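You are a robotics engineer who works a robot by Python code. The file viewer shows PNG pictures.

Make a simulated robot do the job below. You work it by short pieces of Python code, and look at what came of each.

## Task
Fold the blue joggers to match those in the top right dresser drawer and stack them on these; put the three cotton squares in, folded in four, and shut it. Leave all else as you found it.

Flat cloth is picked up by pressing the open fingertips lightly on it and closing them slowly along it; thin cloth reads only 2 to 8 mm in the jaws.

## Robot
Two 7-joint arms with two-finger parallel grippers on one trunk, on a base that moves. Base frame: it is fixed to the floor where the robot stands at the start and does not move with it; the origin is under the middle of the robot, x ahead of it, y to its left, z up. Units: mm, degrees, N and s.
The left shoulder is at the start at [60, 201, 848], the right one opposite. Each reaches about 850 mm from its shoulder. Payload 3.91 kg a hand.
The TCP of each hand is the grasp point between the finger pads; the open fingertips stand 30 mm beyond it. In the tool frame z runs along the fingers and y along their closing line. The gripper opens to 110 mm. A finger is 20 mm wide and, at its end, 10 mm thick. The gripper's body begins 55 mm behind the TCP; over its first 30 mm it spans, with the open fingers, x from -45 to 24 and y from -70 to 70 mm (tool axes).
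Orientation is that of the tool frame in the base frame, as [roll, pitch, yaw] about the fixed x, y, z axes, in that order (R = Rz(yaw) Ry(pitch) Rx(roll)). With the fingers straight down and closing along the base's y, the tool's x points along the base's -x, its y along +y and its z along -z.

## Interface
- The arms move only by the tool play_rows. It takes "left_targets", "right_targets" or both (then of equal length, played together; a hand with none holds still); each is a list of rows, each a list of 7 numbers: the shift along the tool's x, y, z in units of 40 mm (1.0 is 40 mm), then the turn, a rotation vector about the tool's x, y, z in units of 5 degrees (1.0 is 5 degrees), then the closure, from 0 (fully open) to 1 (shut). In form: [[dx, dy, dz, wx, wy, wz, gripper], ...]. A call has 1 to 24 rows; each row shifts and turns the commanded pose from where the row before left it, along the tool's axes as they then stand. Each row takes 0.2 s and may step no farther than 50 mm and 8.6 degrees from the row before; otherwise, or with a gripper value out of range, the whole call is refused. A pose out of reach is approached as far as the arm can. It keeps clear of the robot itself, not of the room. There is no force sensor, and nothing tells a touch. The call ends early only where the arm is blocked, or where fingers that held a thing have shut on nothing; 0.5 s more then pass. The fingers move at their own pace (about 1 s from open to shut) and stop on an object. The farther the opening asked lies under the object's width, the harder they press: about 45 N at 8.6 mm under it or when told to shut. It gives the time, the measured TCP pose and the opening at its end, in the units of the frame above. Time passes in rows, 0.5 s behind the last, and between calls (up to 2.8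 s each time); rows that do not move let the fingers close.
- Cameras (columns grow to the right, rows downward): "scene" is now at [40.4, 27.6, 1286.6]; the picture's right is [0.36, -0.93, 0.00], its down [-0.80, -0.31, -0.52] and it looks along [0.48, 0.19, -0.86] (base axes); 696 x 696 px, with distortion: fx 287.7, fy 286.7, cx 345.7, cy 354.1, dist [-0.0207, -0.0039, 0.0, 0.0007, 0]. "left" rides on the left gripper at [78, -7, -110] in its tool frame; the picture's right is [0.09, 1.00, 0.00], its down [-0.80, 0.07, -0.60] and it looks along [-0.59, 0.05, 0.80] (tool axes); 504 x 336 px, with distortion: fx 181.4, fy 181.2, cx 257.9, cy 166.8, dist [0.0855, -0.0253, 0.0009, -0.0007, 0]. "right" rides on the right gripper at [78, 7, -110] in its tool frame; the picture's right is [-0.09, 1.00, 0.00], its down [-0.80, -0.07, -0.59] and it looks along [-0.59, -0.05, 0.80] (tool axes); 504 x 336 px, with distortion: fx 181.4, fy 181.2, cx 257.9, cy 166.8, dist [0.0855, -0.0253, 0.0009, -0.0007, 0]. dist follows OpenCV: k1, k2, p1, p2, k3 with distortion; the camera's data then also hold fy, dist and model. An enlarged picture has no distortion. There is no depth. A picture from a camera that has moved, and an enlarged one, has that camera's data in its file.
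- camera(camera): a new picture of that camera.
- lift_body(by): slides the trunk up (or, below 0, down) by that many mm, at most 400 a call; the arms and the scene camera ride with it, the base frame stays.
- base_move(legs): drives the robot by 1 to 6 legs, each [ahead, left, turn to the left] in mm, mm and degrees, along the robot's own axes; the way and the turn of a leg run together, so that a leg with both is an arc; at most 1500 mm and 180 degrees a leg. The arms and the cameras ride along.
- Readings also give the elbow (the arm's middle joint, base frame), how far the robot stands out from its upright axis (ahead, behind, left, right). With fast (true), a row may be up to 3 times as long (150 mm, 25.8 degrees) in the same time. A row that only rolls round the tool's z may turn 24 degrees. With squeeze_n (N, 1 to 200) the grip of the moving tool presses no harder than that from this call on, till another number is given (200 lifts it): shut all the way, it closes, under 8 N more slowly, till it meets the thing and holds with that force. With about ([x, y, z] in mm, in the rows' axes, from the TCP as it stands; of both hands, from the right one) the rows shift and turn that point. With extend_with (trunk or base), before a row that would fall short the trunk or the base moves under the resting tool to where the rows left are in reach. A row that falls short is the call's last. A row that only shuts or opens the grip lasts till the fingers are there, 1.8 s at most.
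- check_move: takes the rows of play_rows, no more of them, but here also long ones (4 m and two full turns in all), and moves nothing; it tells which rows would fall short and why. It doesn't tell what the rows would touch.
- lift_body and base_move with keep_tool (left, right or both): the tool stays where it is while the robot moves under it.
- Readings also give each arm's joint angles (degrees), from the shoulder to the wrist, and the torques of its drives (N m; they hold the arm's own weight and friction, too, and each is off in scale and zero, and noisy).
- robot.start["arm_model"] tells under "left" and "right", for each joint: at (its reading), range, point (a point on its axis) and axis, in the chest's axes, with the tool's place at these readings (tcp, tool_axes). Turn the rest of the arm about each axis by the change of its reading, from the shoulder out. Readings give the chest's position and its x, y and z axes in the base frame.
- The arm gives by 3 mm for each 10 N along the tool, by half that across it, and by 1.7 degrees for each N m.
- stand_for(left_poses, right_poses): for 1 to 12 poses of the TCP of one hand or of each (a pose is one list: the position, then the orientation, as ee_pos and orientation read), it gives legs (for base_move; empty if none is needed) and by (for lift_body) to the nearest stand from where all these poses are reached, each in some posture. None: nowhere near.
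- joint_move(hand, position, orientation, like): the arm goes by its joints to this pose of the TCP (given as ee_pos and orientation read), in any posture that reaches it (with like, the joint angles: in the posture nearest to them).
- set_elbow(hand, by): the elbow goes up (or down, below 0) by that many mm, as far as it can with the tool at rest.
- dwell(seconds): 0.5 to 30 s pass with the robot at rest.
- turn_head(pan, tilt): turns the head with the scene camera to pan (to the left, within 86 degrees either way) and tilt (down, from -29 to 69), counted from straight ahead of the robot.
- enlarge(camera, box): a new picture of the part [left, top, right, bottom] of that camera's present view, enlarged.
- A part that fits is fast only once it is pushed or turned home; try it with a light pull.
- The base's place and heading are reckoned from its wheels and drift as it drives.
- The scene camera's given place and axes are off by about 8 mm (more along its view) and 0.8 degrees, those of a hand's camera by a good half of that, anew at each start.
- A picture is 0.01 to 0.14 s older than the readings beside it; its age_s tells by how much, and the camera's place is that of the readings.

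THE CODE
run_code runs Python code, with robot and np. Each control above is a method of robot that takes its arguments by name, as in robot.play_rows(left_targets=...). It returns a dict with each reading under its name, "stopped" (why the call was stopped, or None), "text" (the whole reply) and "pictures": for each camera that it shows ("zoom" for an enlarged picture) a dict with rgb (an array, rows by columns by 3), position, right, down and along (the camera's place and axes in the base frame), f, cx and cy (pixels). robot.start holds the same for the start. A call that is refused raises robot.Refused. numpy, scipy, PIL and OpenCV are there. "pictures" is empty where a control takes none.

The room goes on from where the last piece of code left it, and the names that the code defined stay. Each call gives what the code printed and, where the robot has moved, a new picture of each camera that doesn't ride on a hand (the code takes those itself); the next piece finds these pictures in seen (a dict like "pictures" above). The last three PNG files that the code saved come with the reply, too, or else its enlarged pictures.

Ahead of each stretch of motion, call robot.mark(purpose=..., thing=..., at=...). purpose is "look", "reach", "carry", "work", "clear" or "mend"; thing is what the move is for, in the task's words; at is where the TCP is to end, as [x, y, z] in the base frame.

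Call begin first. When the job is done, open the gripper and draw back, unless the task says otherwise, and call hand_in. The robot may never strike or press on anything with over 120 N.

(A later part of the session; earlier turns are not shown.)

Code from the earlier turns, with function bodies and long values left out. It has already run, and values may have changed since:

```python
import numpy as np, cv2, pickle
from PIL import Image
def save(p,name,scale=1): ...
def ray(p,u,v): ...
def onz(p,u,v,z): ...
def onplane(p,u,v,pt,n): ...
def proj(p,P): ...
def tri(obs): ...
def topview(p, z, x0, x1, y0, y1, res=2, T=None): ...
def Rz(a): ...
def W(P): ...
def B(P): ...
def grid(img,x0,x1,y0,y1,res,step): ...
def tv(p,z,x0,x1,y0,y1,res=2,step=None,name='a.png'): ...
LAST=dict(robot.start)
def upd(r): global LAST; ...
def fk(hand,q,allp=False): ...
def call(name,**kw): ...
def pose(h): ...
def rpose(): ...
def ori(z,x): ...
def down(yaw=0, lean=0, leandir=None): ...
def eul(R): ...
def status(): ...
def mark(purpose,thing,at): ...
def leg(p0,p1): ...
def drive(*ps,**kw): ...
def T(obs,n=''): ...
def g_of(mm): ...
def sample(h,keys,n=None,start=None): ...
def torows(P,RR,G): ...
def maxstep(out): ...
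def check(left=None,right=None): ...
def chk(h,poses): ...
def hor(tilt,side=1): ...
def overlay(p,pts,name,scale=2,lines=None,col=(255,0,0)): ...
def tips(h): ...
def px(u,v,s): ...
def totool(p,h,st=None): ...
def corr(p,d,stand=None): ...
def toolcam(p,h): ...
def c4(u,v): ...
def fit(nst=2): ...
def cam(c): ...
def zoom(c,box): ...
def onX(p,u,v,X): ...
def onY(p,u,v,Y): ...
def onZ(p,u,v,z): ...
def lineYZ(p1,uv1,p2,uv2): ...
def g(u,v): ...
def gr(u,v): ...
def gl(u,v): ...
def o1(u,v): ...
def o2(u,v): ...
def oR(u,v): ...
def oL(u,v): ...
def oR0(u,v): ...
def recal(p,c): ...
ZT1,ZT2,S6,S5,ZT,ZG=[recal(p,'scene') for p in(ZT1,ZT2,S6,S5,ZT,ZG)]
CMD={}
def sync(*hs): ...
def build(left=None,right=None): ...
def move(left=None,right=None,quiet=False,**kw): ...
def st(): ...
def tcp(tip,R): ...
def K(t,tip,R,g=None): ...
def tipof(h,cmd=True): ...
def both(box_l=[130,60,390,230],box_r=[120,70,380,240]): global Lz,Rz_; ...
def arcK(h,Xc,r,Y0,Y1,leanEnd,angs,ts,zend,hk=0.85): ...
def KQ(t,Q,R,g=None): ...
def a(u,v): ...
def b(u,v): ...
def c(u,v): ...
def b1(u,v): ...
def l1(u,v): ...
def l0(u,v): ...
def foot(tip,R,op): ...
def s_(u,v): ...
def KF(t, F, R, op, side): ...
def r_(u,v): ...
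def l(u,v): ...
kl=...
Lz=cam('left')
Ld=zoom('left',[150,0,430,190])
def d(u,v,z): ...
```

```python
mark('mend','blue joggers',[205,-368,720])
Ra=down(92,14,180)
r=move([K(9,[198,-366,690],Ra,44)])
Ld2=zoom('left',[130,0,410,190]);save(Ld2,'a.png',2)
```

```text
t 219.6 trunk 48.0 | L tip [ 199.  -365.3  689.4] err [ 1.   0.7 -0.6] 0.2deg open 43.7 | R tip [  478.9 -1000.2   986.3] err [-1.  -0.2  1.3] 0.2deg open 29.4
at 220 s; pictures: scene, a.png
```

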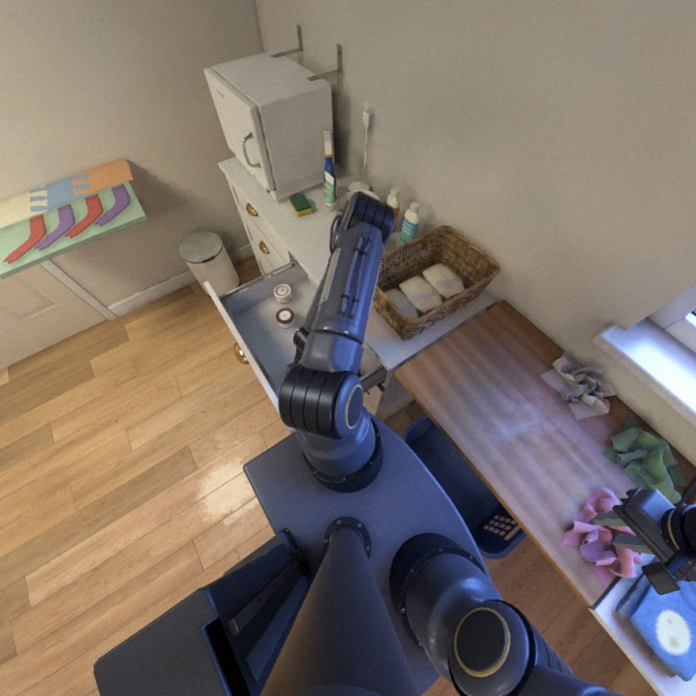

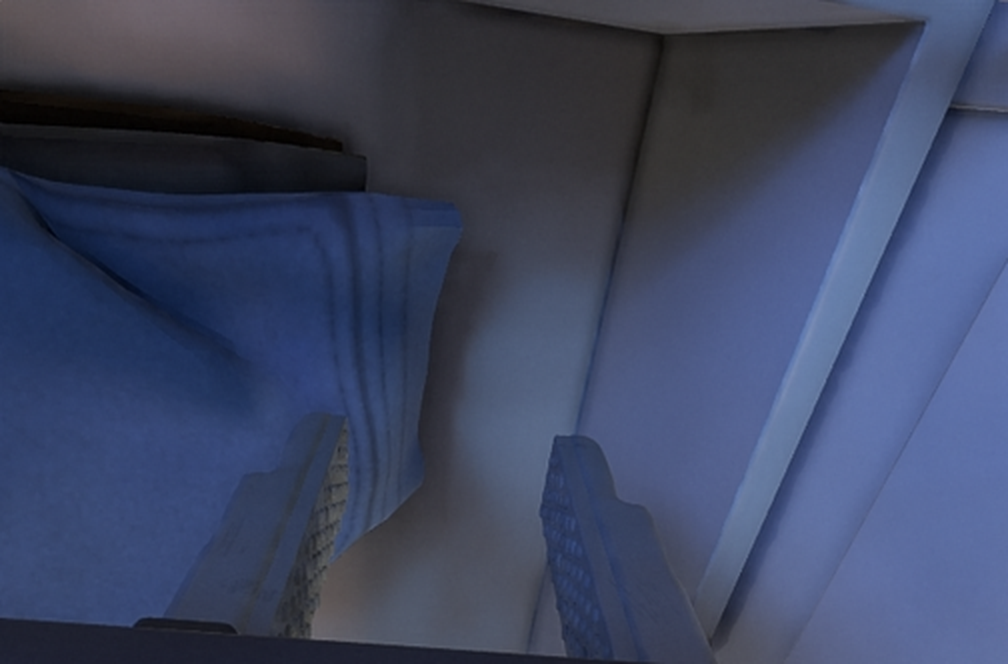

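```python
def d1(u,v): return (Ld,*px(u,v,2))
def d2(u,v): return (Ld2,*px(u,v,2))
T([d1(678,102),d2(458,207)],'band R')
T([d1(602,338),d2(422,482)],'band L')
T([d1(611,68),d2(366,157)],'grey waist R')
T([d1(562,102),d2(310,232)],'stitch corner')
T([d1(395,62),d2(5,168)],'wrinkle')
o=W(Ld2['position']);print('floor corner',[onZ(Ld2,*px(665,36,2),z) for z in(595,605,615)],'cam',o)
print(lineYZ(Ld,px(760,250,2),Ld2,px(605,300,2)),'wall top',lineYZ(Ld,px(900,290,2),Ld2,px(810,325,2)))
```

```text
band R [ 190.7 -409.4  634.6] [0.4 0.4]
band L [ 193.1 -333.9  638.7] [0.2 0.2]
grey waist R [ 211.5 -415.9  618.7] [0.2 0.2]
stitch corner [ 228.6 -403.3  643.1] [2.3 2.3]
wrinkle [ 284.6 -408.2  648.3] [0.7 0.7]
floor corner [array([ 125.7, -452. ,  595. ]), array([ 130.7, -451.1,  605. ]), array([ 135.8, -450.3,  615. ])] cam [ 237.3 -433.3  815.7]
[149.8 645.3] wall top [142.3 711.8]
at 220 s; pictures: none, as the robot has not moved
```

```python
mark('look','blue joggers',[225,-205,730])
kl=[K(5,[215,-330,725],down(70,8,180),60),K(16,[228,-205,700],down(-15),100)]
check(kl)
r=move(kl)
Lz=cam('left');save(Lz,'b.png',2)
Ld3=zoom('left',[90,20,330,190]);save(Ld3,'a.png',2)
```

```text
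{'left': (np.float64(14.6), np.float64(9.7))}
every row is in reach
Traceback (most recent call last):
  File "code86", line 4, in <module>
    r=move(kl)
  File "code30", line 16, in move
    assert all(a<=lim[0] and b<=lim[1] for a,b in ms.values()),ms
           ~~~^^^^^^^^^^^^^^^^^^^^^^^^^^^^^^^^^^^^^^^^^^^^^^^^
AssertionError: {'left': (np.float64(14.6), np.float64(9.7))}
at 220 s; pictures: scene
```

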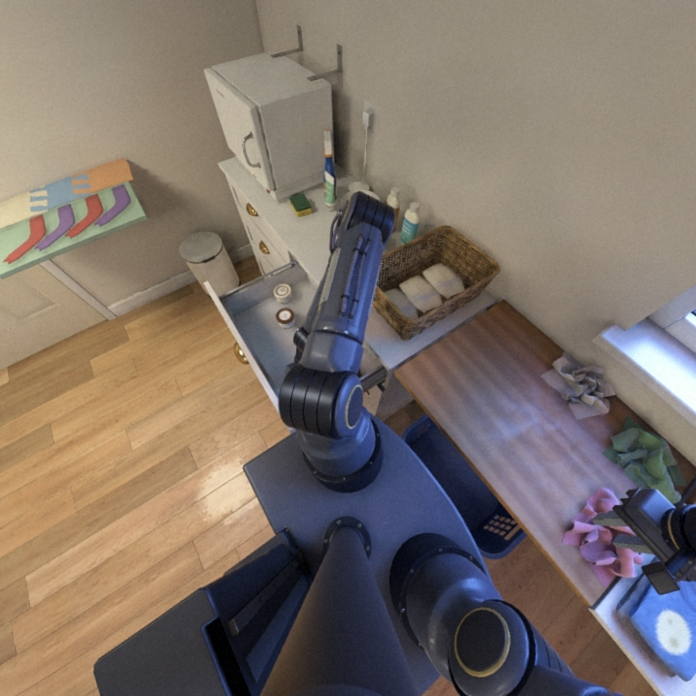

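```python
_move=move
def move(left=None,right=None,quiet=False,**kw):
    lim=(149,25.5) if kw.get('fast') else (49.5,8.5)
    L,R_=left,right;f=1.0;n0=max(k[-1][0] for k in(left,right) if k);n=n0
    while True:
        f=n/n0
        L=[(k[0]*f,)+tuple(k[1:]) for k in left] if left else None
        R_=[(k[0]*f,)+tuple(k[1:]) for k in right] if right else None
        for ks in(L,R_):
            if ks and abs(ks[-1][0]-n)<1e-6: ks[-1]=(n,)+tuple(ks[-1][1:])
        out,_=build(L,R_)
        if all(a<=lim[0] and b<=lim[1] for a,b in maxstep(out).values()): break
        n+=1
    return _move(L,R_,quiet,**kw)
r=move(kl)
Lz=cam('left');save(Lz,'b.png',2)
Ld3=zoom('left',[90,20,330,190]);save(Ld3,'a.png',2)
```

```text
t 223.6 trunk 48.0 | L tip [ 228.3 -204.1  699.3] err [ 0.3  1.  -0.7] 0.2deg open 99.6 | R tip [ 478.9 -999.8  986.4] err [-1.1  0.3  1.4] 0.2deg open 29.4
at 224 s; pictures: scene, b.png, a.png
```

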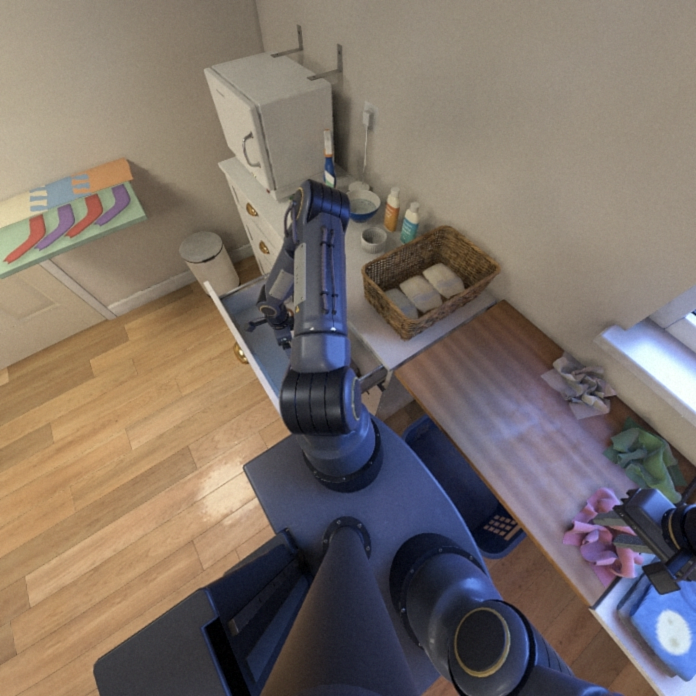

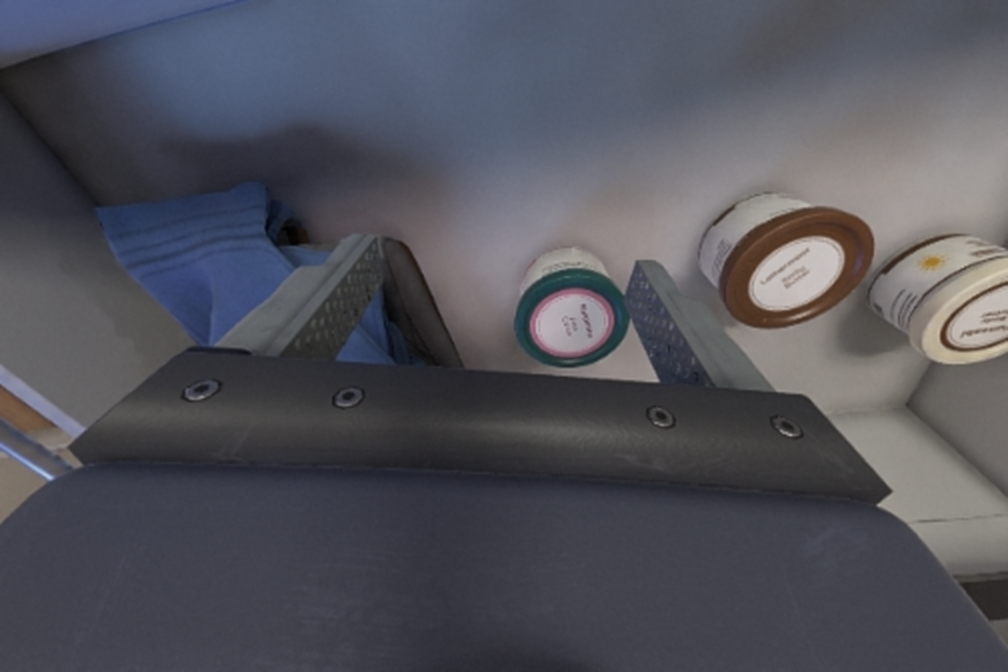

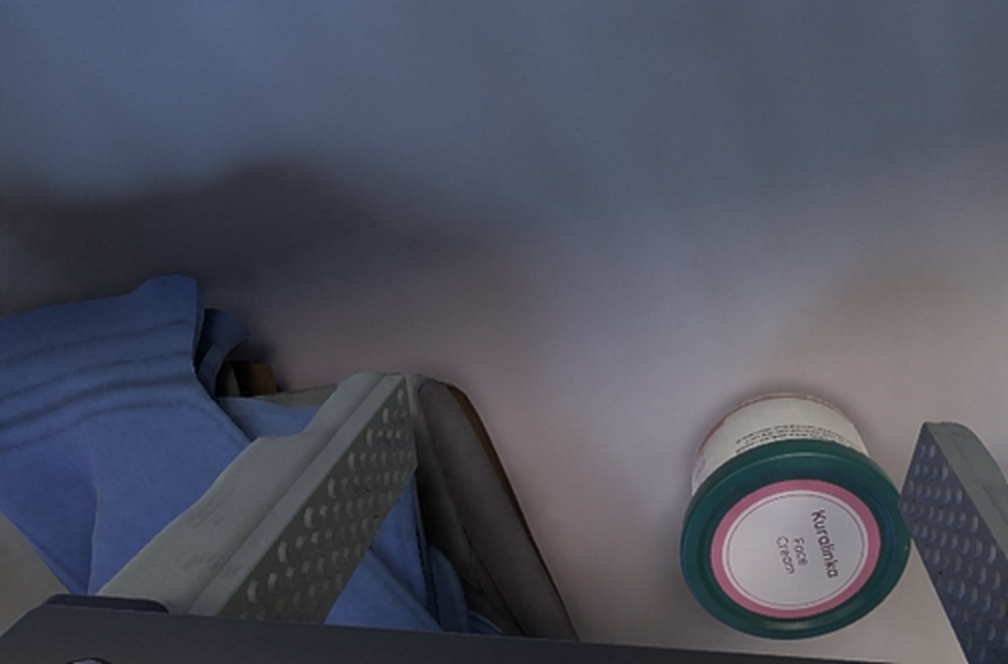

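```python
r=move([K(4,[245,-205,700],down(-15),14)])
Ld3=zoom('left',[40,50,250,190]);save(Ld3,'a.png',2)
im=np.clip((Ld3['rgb']/255.)**0.6*255*1.2,0,255).astype(np.uint8);Image.fromarray(im).resize((1008,672),Image.LANCZOS).save('b.png')
```

```text
t 225.1 trunk 48.0 | L tip [ 246.4 -204.2  699.2] err [ 1.4  0.8 -0.8] 0.2deg open 13.5 | R tip [ 479.  -999.9  986.4] err [-0.9  0.1  1.4] 0.2deg open 29.4
at 225 s; pictures: scene, a.png, b.png
```

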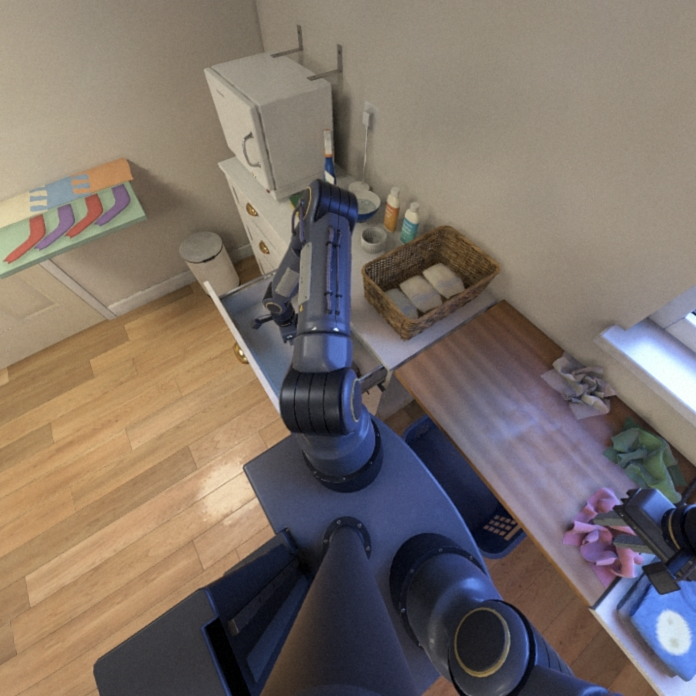

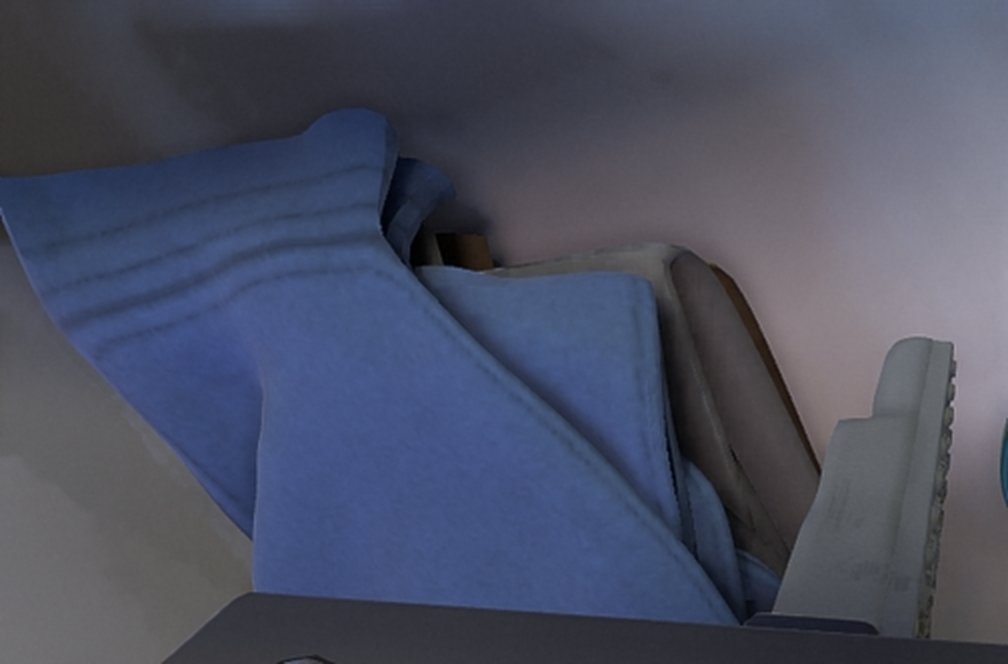

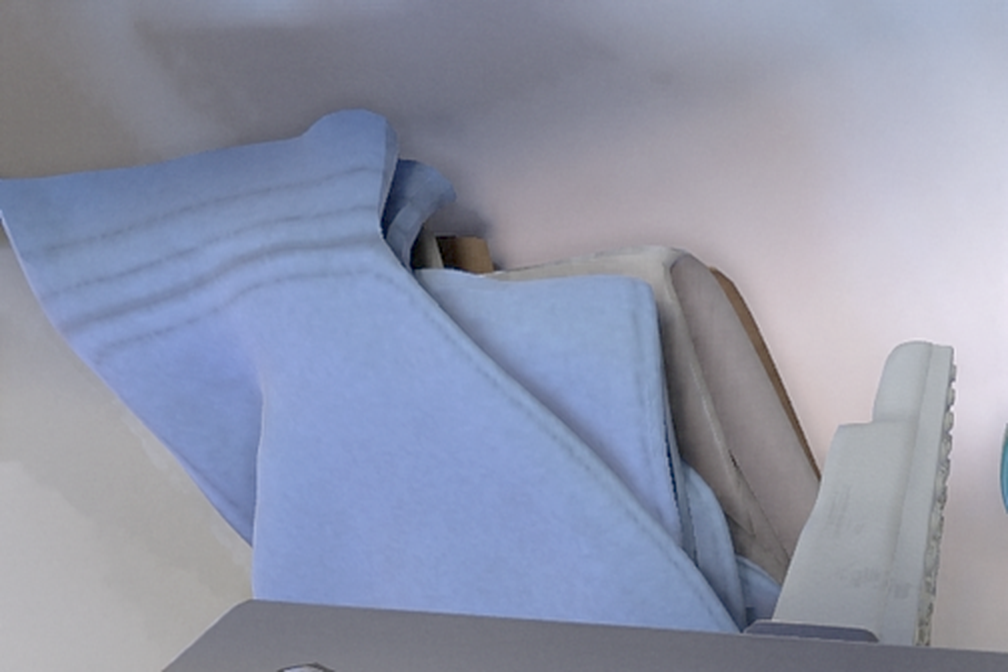

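```python
def d3(u,v): return (Ld3,*px(u,v,2))
T([d1(470,462),d3(648,282)],'front left corner')
T([d1(362,451),d3(684,545)],'edge cross')
T([d1(602,338),d3(385,118)],'band L')
print('grey front left',onZ(Ld3,*px(672,250,2),618),onZ(Ld3,*px(672,250,2),624))
ZGc=recal(ZG,'scene')
T([(ZGc,*px(354,625,1.5)),d3(678,256)],'grey front left')
T([(ZGc,*px(336,321,1.5)),d1(120,445)],'grey rear left')
T([(ZGc,*px(606,313,1.5)),d1(56,102)],'grey rear right')
print('jar base',[onZ(Ld3,*px(900,300,2),z) for z in(598,)])
chk('left',[(tcp([358,-335,720],down(90)),down(90)),(tcp([358,-335,634],down(90)),down(90)),(tcp([392,-335,642],down(90,16,0)),down(90,16,0))]);
```

```text
front left corner [ 234.1 -278.7  645.5] [1.4 1.4]
edge cross [ 283.8 -286.6  667.7] [2.4 2.4]
band L [ 192.6 -329.9  627.5] [3.2 3.2]
grey front left [ 234.1 -283.4  618. ] [ 232.6 -280.8  624. ]
grey front left [ 234.8 -282.   617.4] [1.2 1.2]
grey rear left [ 389.9 -257.3  627.8] [0.1 0.1]
grey rear right [ 395.6 -383.3  628.7] [0.5 0.5]
jar base [array([ 262.2, -236.2,  598. ])]
every row is in reach
at 225 s; pictures: scene
```

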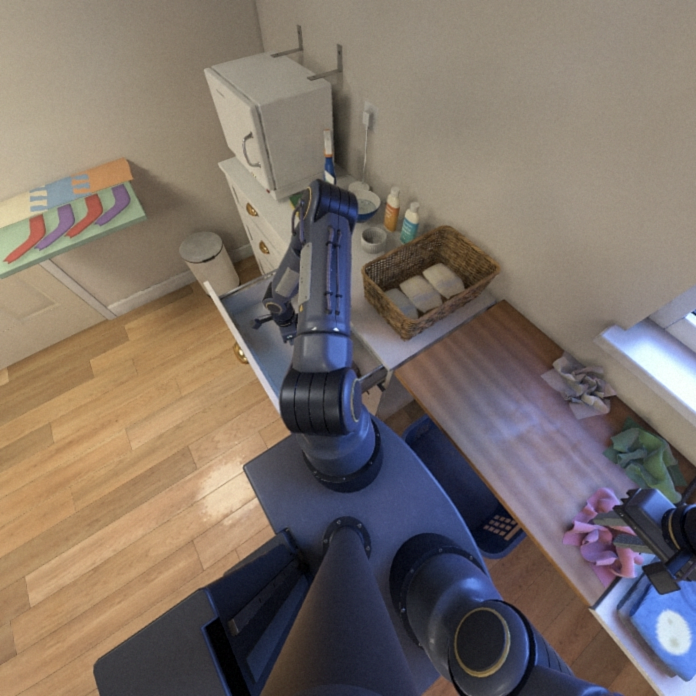

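```python
mark('mend','blue joggers',[355,-335,671])
Ra=down(0,18,0)
kl=[K(4,[275,-255,712],down(-8,8,0),30),K(10,[352,-335,690],Ra,38)]
check(kl)
r=move(kl)
Ld4=zoom('left',[100,0,400,200]);overlay(Ld4,[],'a.png',2,foot([363,-335,642],Ra,38))
```

```text
{'left': (np.float64(22.8), np.float64(3.1))}
every row is in reach
t 227.7 trunk 48.0 | L tip [ 352.3 -334.   689.2] err [ 0.4  1.1 -0.7] 0.3deg open 38.5 | R tip [  478.8 -1000.1   986.4] err [-1.2 -0.   1.4] 0.2deg open 29.4
at 228 s; pictures: scene, a.png
```

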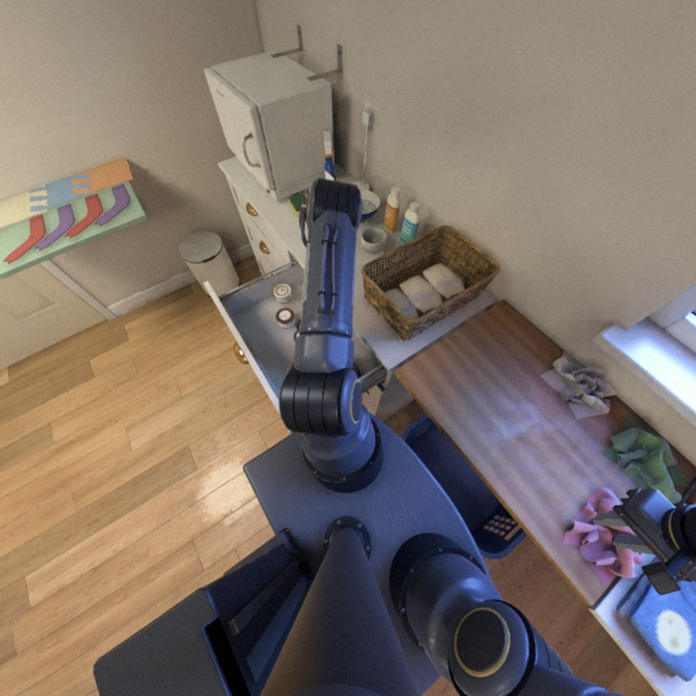

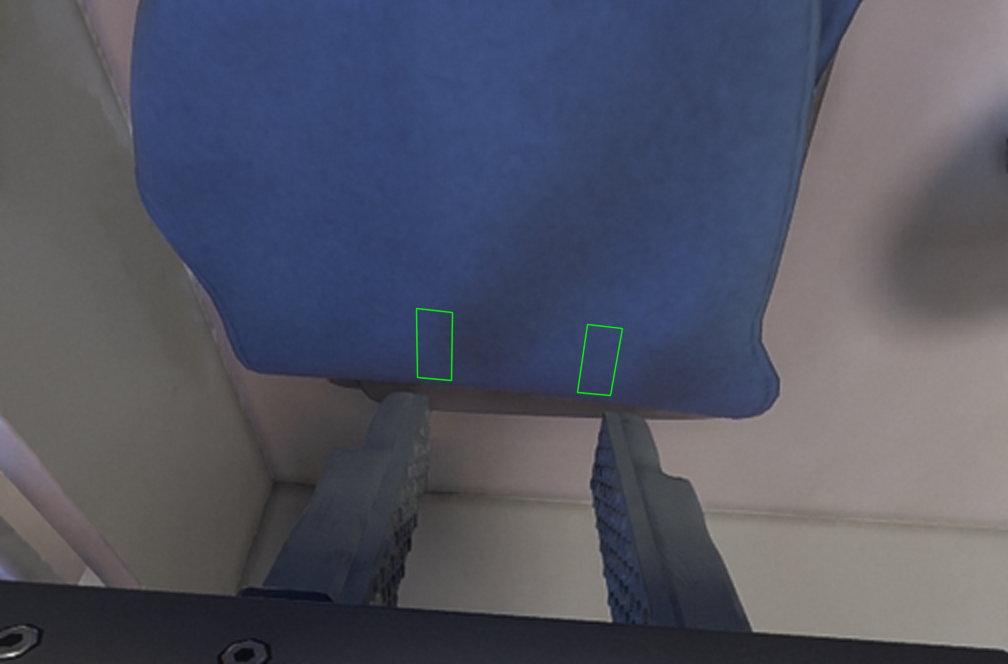

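```python
status()
pl=cam('left'); save(pl,'l',2)
import inspect
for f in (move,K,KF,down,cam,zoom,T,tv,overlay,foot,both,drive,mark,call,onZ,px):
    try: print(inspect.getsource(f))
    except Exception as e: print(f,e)
```

```text
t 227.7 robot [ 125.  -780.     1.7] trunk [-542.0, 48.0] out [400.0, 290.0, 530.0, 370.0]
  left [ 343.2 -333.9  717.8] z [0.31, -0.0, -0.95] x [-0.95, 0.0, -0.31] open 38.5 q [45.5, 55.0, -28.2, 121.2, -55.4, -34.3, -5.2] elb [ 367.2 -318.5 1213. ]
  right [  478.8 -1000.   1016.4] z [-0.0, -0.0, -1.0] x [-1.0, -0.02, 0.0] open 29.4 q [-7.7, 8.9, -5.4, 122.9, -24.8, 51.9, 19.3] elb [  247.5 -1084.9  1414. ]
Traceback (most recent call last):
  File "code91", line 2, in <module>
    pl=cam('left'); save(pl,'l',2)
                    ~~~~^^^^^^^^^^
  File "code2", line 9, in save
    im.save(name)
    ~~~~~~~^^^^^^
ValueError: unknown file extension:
at 228 s; pictures: none, as the robot has not moved
```

```python
pl=cam('left'); save(pl,'l.png',2)
print(CMD)
```

```text
{'left': (array([ 342.7, -335. ,  718.5]), array([[-1. ,  0. ,  0.3],
       [-0. ,  1. ,  0. ],
       [-0.3, -0. , -1. ]])), 'right': (array([  480., -1000.,  1015.]), array([[-1., -0., -0.],
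       [-0.,  1.,  0.],
       [ 0.,  0., -1.]]))}
at 228 s; pictures: l.png
```

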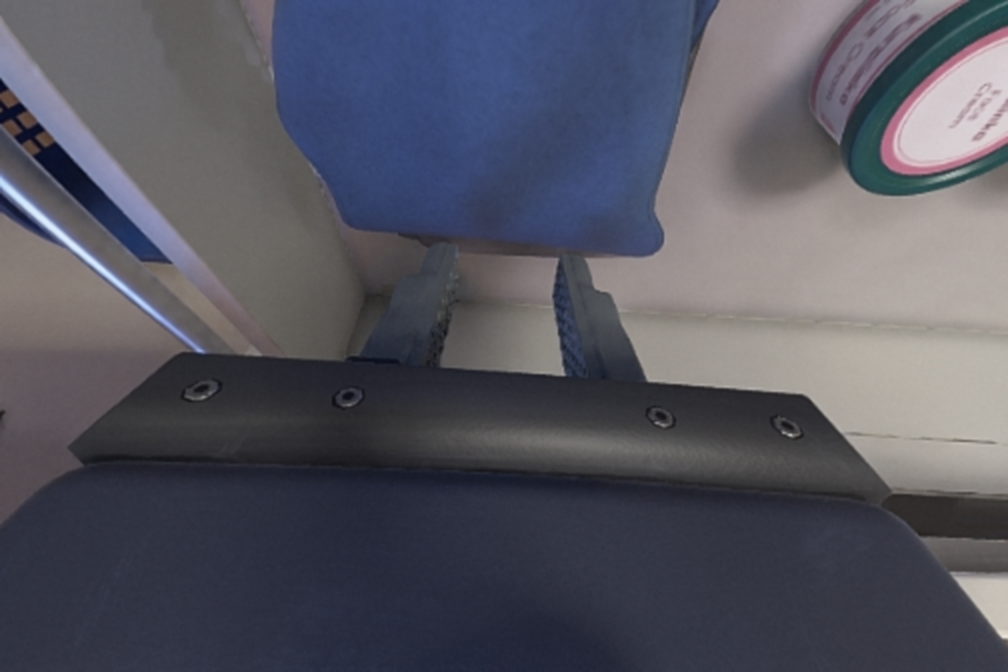

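```python
Ra=down(0,18,0)
mark('mend','blue joggers',(362,-335,642))
r=move([K(2,(359,-335,660),Ra,38),K(4,(361,-335,643),Ra,38)],None)
print(tipof('left'),tipof('left',False))
pl=cam('left'); save(pl,'l.png',2)
```

```text
t 229.3 trunk 48.0 | L tip [ 361.6 -334.5  649.1] err [0.5 0.4 6.1] 0.3deg open 37.7 | R tip [  478.5 -1001.2   985.9] err [-1.5 -1.1  0.9] 0.2deg open 29.4 
[ 361. -335.  643.] [ 361.6 -334.5  649.1]
at 230 s; pictures: scene, l.png
```

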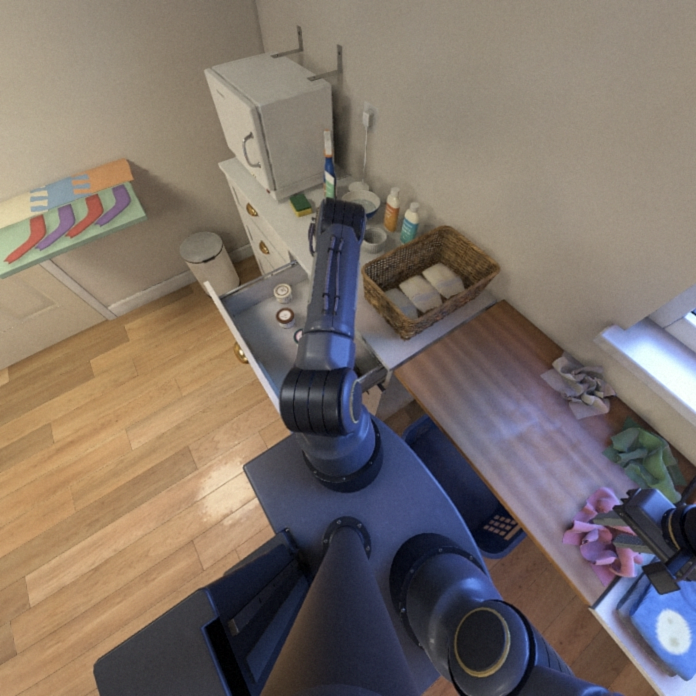

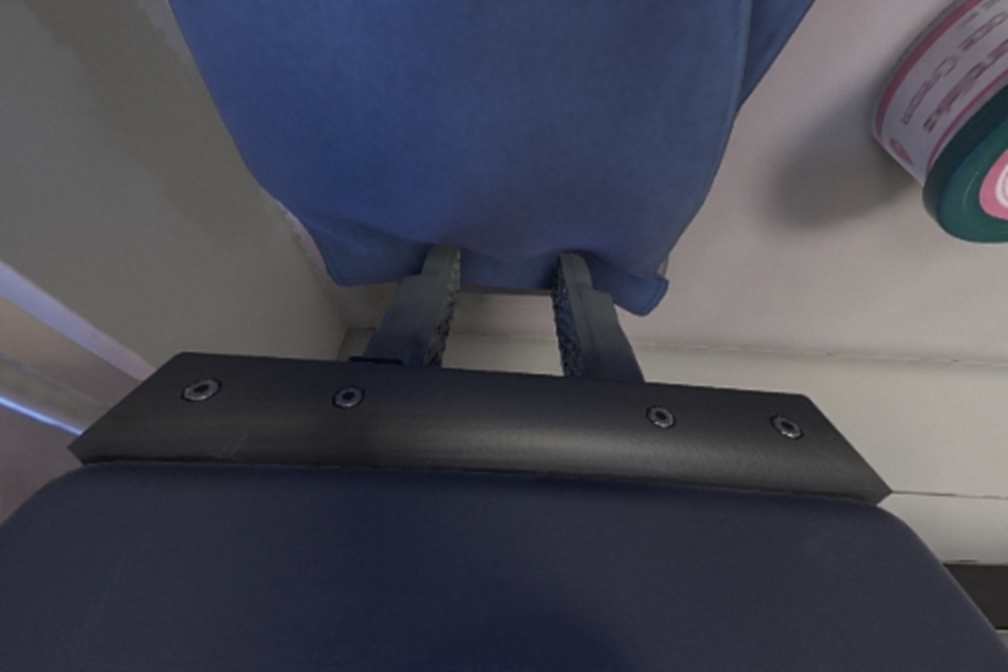

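```python
mark('mend','blue joggers',(364,-335,662))
r=move([K(1,(361,-335,648),Ra,36),K(4,(361,-335,648),Ra,10),K(5,(361,-335,648),Ra,0)],None)
r=move([K(2,(364,-335,663),Ra,0)],None)
pl=cam('left'); save(pl,'l.png',2)
```

```text
t 232.4 trunk 48.0 | L tip [ 362.1 -334.6  649.8] err [0.9 0.4 1.8] 0.4deg open 4.7 | R tip [  478.9 -1000.6   986.4] err [-1.1 -0.5  1.4] 0.2deg open 29.4 
t 233.5 trunk 48.0 | L tip [ 365.3 -334.2  662.3] err [ 1.3  0.9 -0.7] 0.3deg open 4.7 | R tip [  478.8 -1000.2   986.7] err [-1.1 -0.1  1.7] 0.2deg open 29.4
at 234 s; pictures: scene, l.png
```

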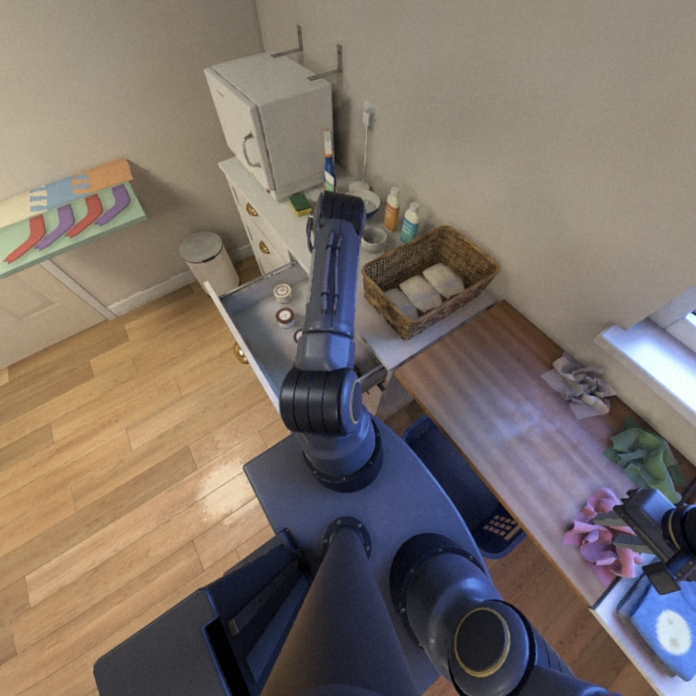

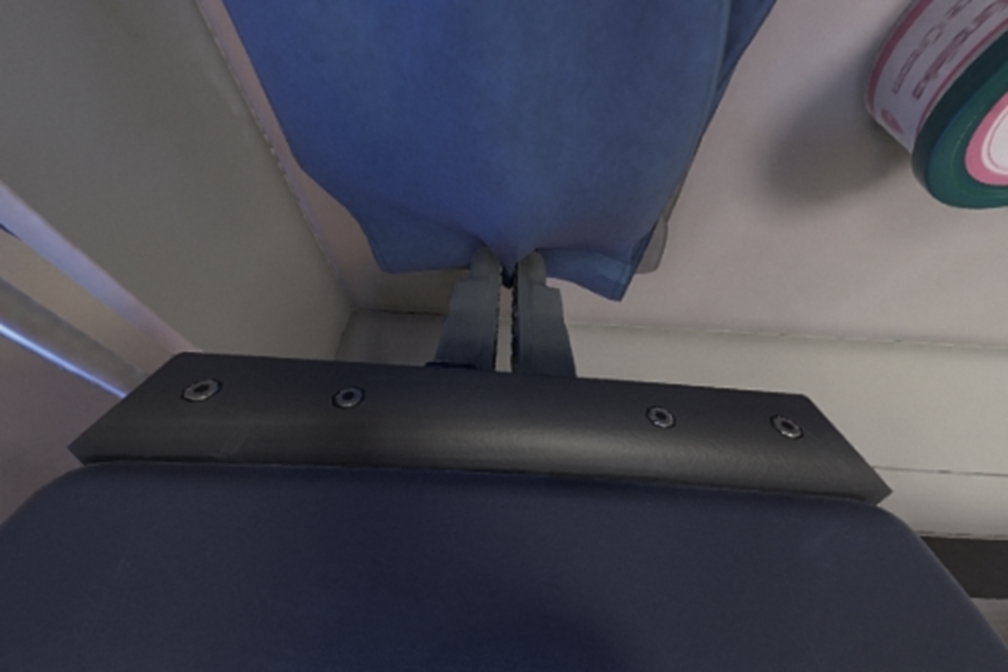

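```python
Rb=down(0,20,0)
mark('mend','blue joggers',(391,-335,656))
r=move([K(3,(380,-335,666),Rb,0),K(6,(391,-335,657),Rb,0)],None)
pl=cam('left'); save(pl,'l.png',2)
```

```text
t 235.2 trunk 48.0 | L tip [ 391.3 -334.3  656.1] err [ 0.4  0.7 -0.9] 0.3deg open 4.7 | R tip [  478.8 -1000.2   986.5] err [-1.1 -0.1  1.5] 0.2deg open 29.4
at 235 s; pictures: scene, l.png
```

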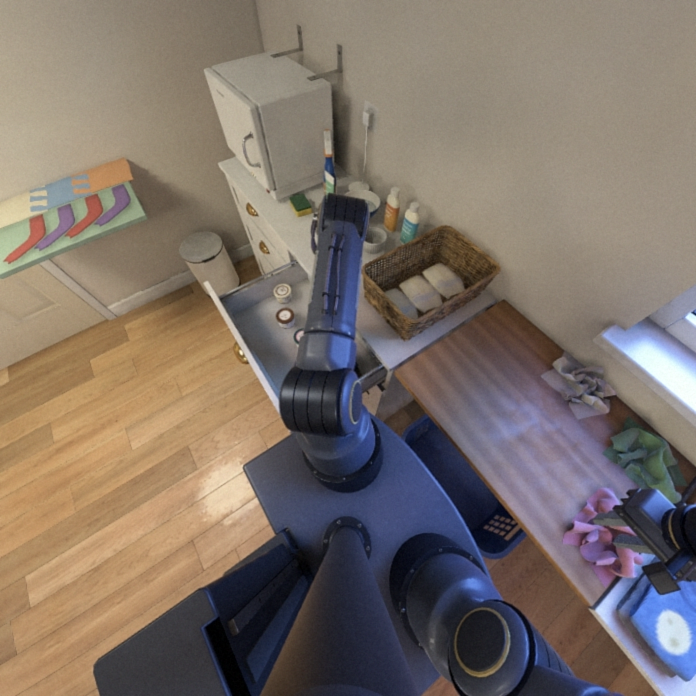

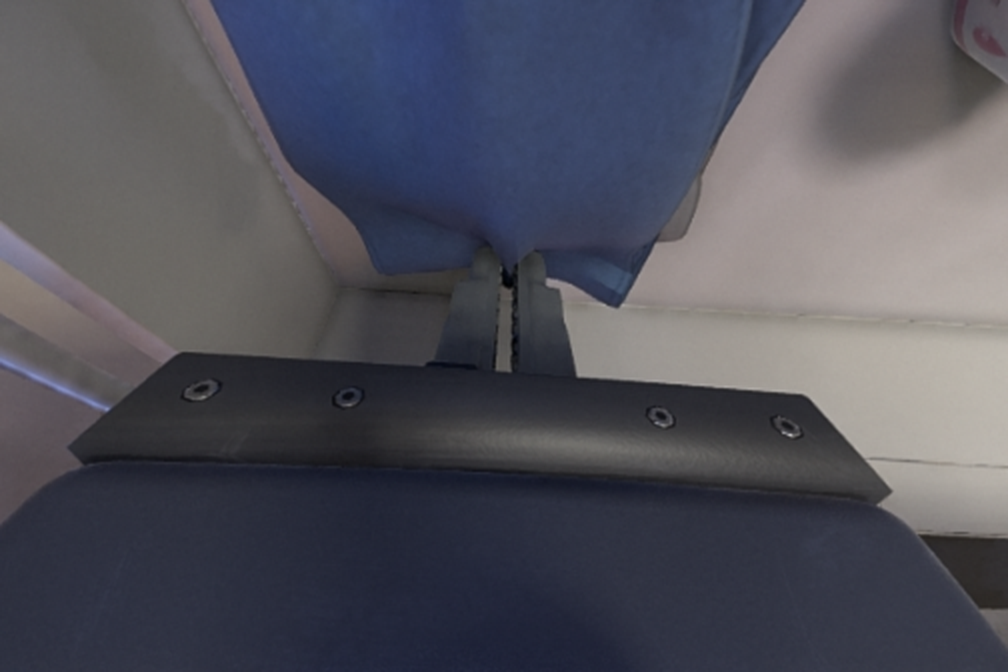

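```python
for z in (620,630,640):
    print(z,onZ(pl,*px(688,236,2),z),onZ(pl,*px(662,240,2),z))
for z in (645,655):
    print(z,onZ(pl,*px(620,305,2),z),onZ(pl,*px(383,274,2),z))
print(onZ(pl,*px(340,287,2),598),onZ(pl,*px(800,314,2),598))
```

```text
620 [ 395.6 -251.3  620. ] [ 399.1 -262.1  620. ]
630 [ 387.4 -257.7  630. ] [ 390.6 -267.6  630. ]
640 [ 379.2 -264.   640. ] [ 382.2 -273.2  640. ]
645 [ 419.6 -278.6  645. ] [ 411.2 -390.6  645. ]
655 [ 407.4 -283.9  655. ] [ 399.8 -385.9  655. ]
[ 481.8 -443.8  598. ] [ 472.2 -132.1  598. ]
at 235 s; pictures: none, as the robot has not moved
```

```python
mark('clear','blue joggers',(300,-335,800))
r=move([K(2,(387,-335,649),Rb,0),K(6,(387,-335,650),Rb,46),K(8,(378,-335,680),Rb,46)],None)
pl0=cam('left')
r=move([K(6,(315,-335,800),down(0,12,0),46)],None)
pl=cam('left'); save(pl0,'l0.png',2);save(pl,'l.png',2)
```

```text
t 243.1 trunk 48.0 | L tip [ 378.4 -334.2  679.3] err [ 0.3  0.7 -0.7] 0.3deg open 46.0 | R tip [  478.8 -1000.2   986.5] err [-1.1 -0.1  1.5] 0.2deg open 29.4 
t 244.7 trunk 48.0 | L tip [ 316.  -334.   800.3] err [1.  0.9 0.3] 0.3deg open 46.0 | R tip [  478.8 -1000.4   986.3] err [-1.2 -0.3  1.3] 0.2deg open 29.4
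at 245 s; pictures: scene, l0.png, l.png
```

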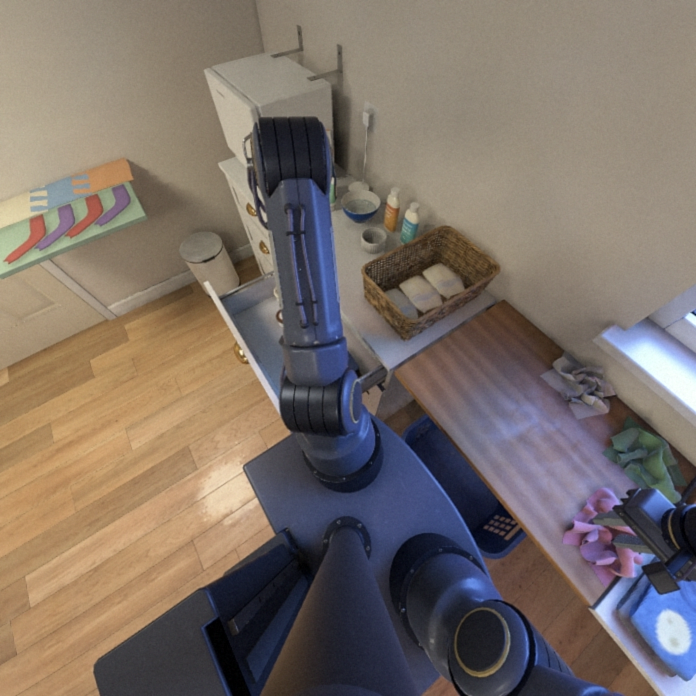

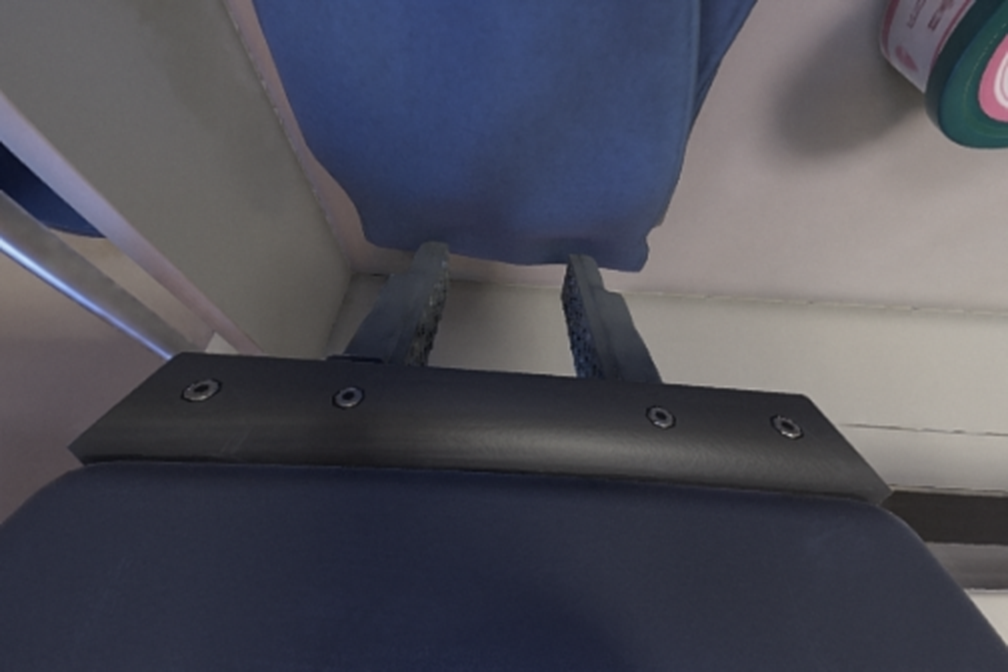

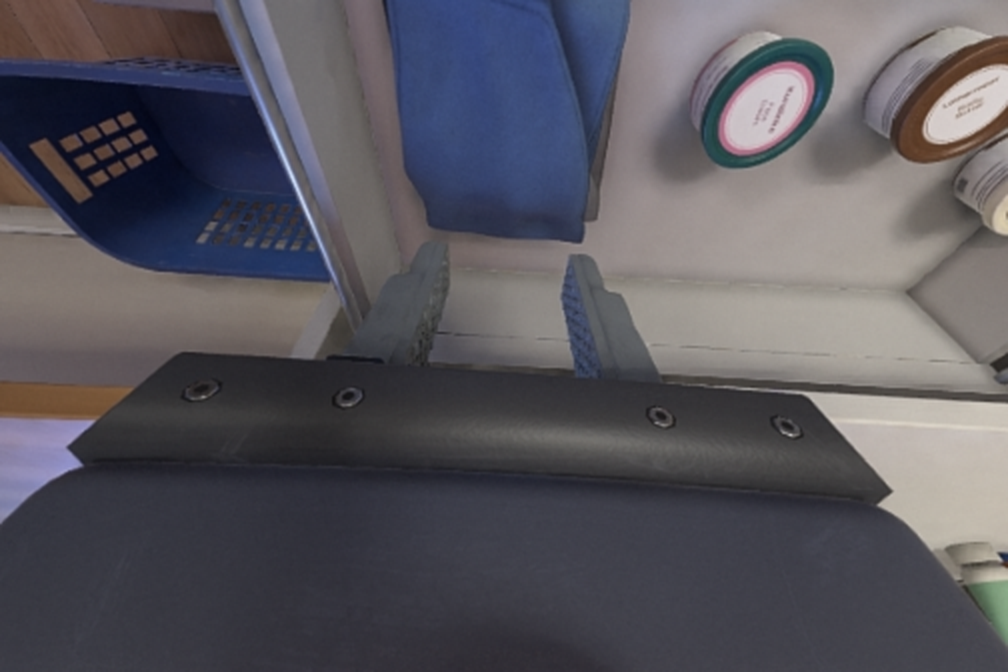

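```python
mark('clear','blue joggers',(300,-370,880))
r=move([K(4,(300,-370,880),down(0,0,0),46)],None)
pl2=cam('left'); save(pl2,'l.png',2)
z=zoom('left',[150,0,370,150]); save(z,'z.png',1.5)
tv(z,650,140,440,-480,-200,3,20,'a.png')
```

```text
t 246.1 trunk 48.0 | L tip [ 300.1 -369.7  879.9] err [ 0.1  0.3 -0.1] 0.0deg open 46.0 | R tip [  478.9 -1000.6   986. ] err [-1.  -0.6  1. ] 0.2deg open 29.4
at 246 s; pictures: scene, l.png, z.png, a.png
```

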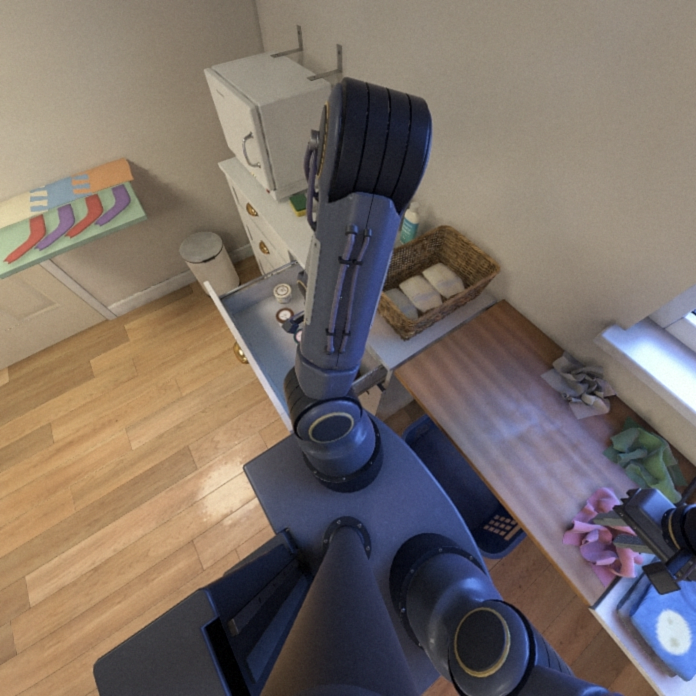

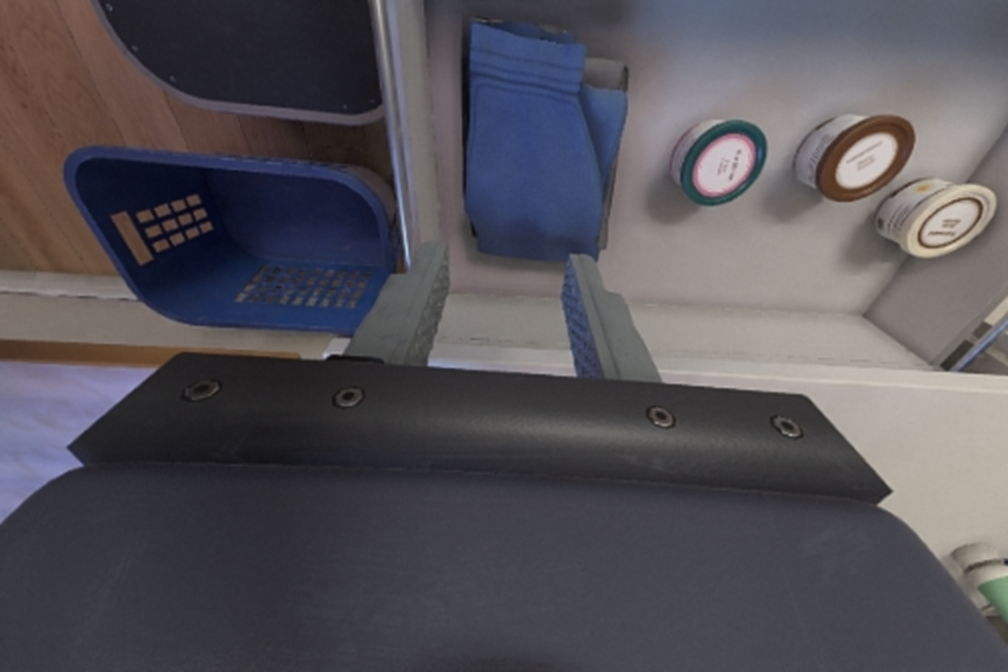

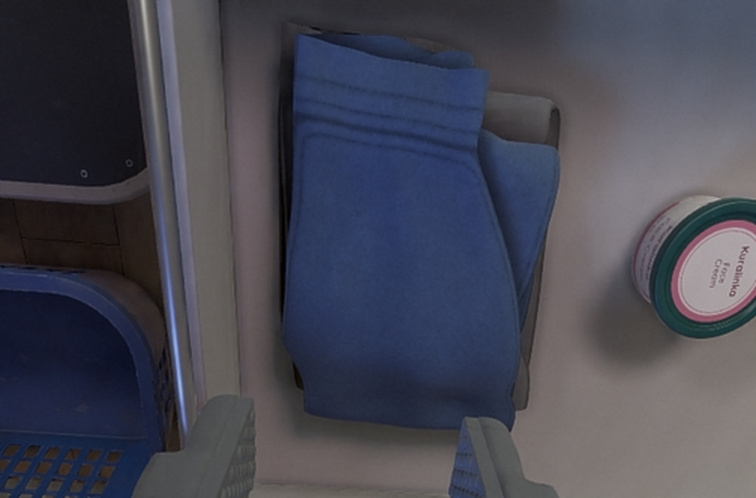

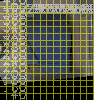

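```python
tv(z,650,170,440,-450,-220,0.35,20,'a.png')
z2=zoom('left',[255,0,335,80]); save(z2,'z.png',1.5)
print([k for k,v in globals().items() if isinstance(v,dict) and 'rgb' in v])
```

```text
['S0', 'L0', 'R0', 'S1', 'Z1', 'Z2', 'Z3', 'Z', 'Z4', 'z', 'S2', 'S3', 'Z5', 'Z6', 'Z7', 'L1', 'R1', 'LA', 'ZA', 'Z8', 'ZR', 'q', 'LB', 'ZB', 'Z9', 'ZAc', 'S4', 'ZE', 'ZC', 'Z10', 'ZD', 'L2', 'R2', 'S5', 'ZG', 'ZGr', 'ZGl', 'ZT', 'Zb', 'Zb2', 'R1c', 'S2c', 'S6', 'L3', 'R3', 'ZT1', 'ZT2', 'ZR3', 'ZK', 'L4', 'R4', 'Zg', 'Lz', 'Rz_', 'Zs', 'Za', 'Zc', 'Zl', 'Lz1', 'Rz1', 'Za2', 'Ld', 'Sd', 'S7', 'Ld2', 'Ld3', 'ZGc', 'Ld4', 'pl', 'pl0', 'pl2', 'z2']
at 246 s; pictures: a.png, z.png
```

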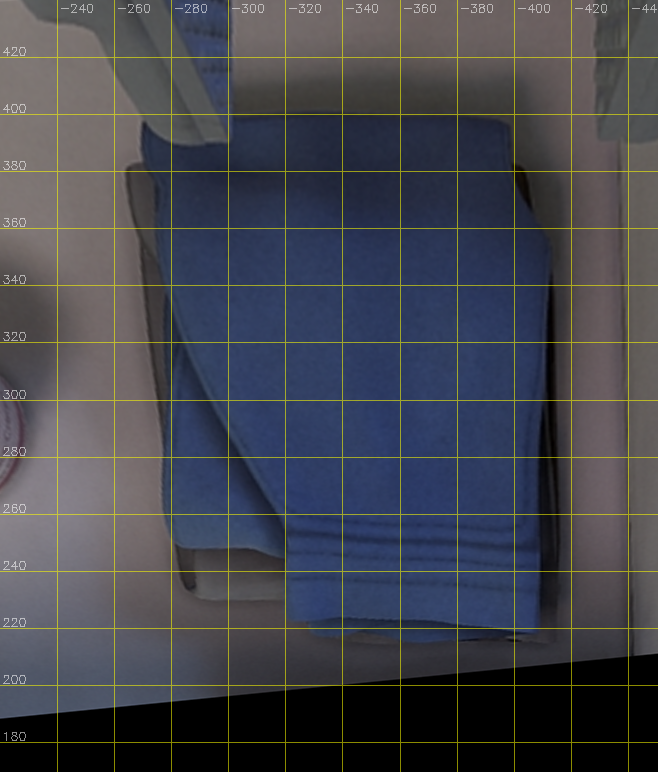

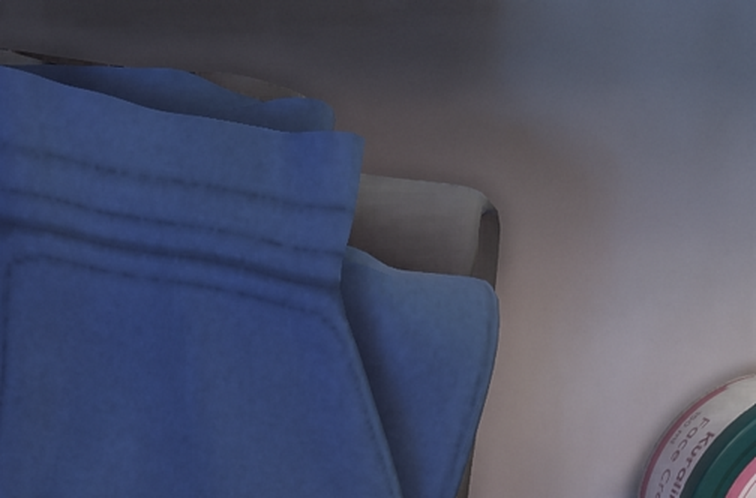

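```python
mark('look','cotton squares',(300,-370,880))
call('turn_head',pan=-10,tilt=50)
S=cam('scene'); save(S,'s.png',1)
R5=cam('right'); save(R5,'r.png',2)
```

```text
at 248 s; pictures: scene, s.png, r.png
```

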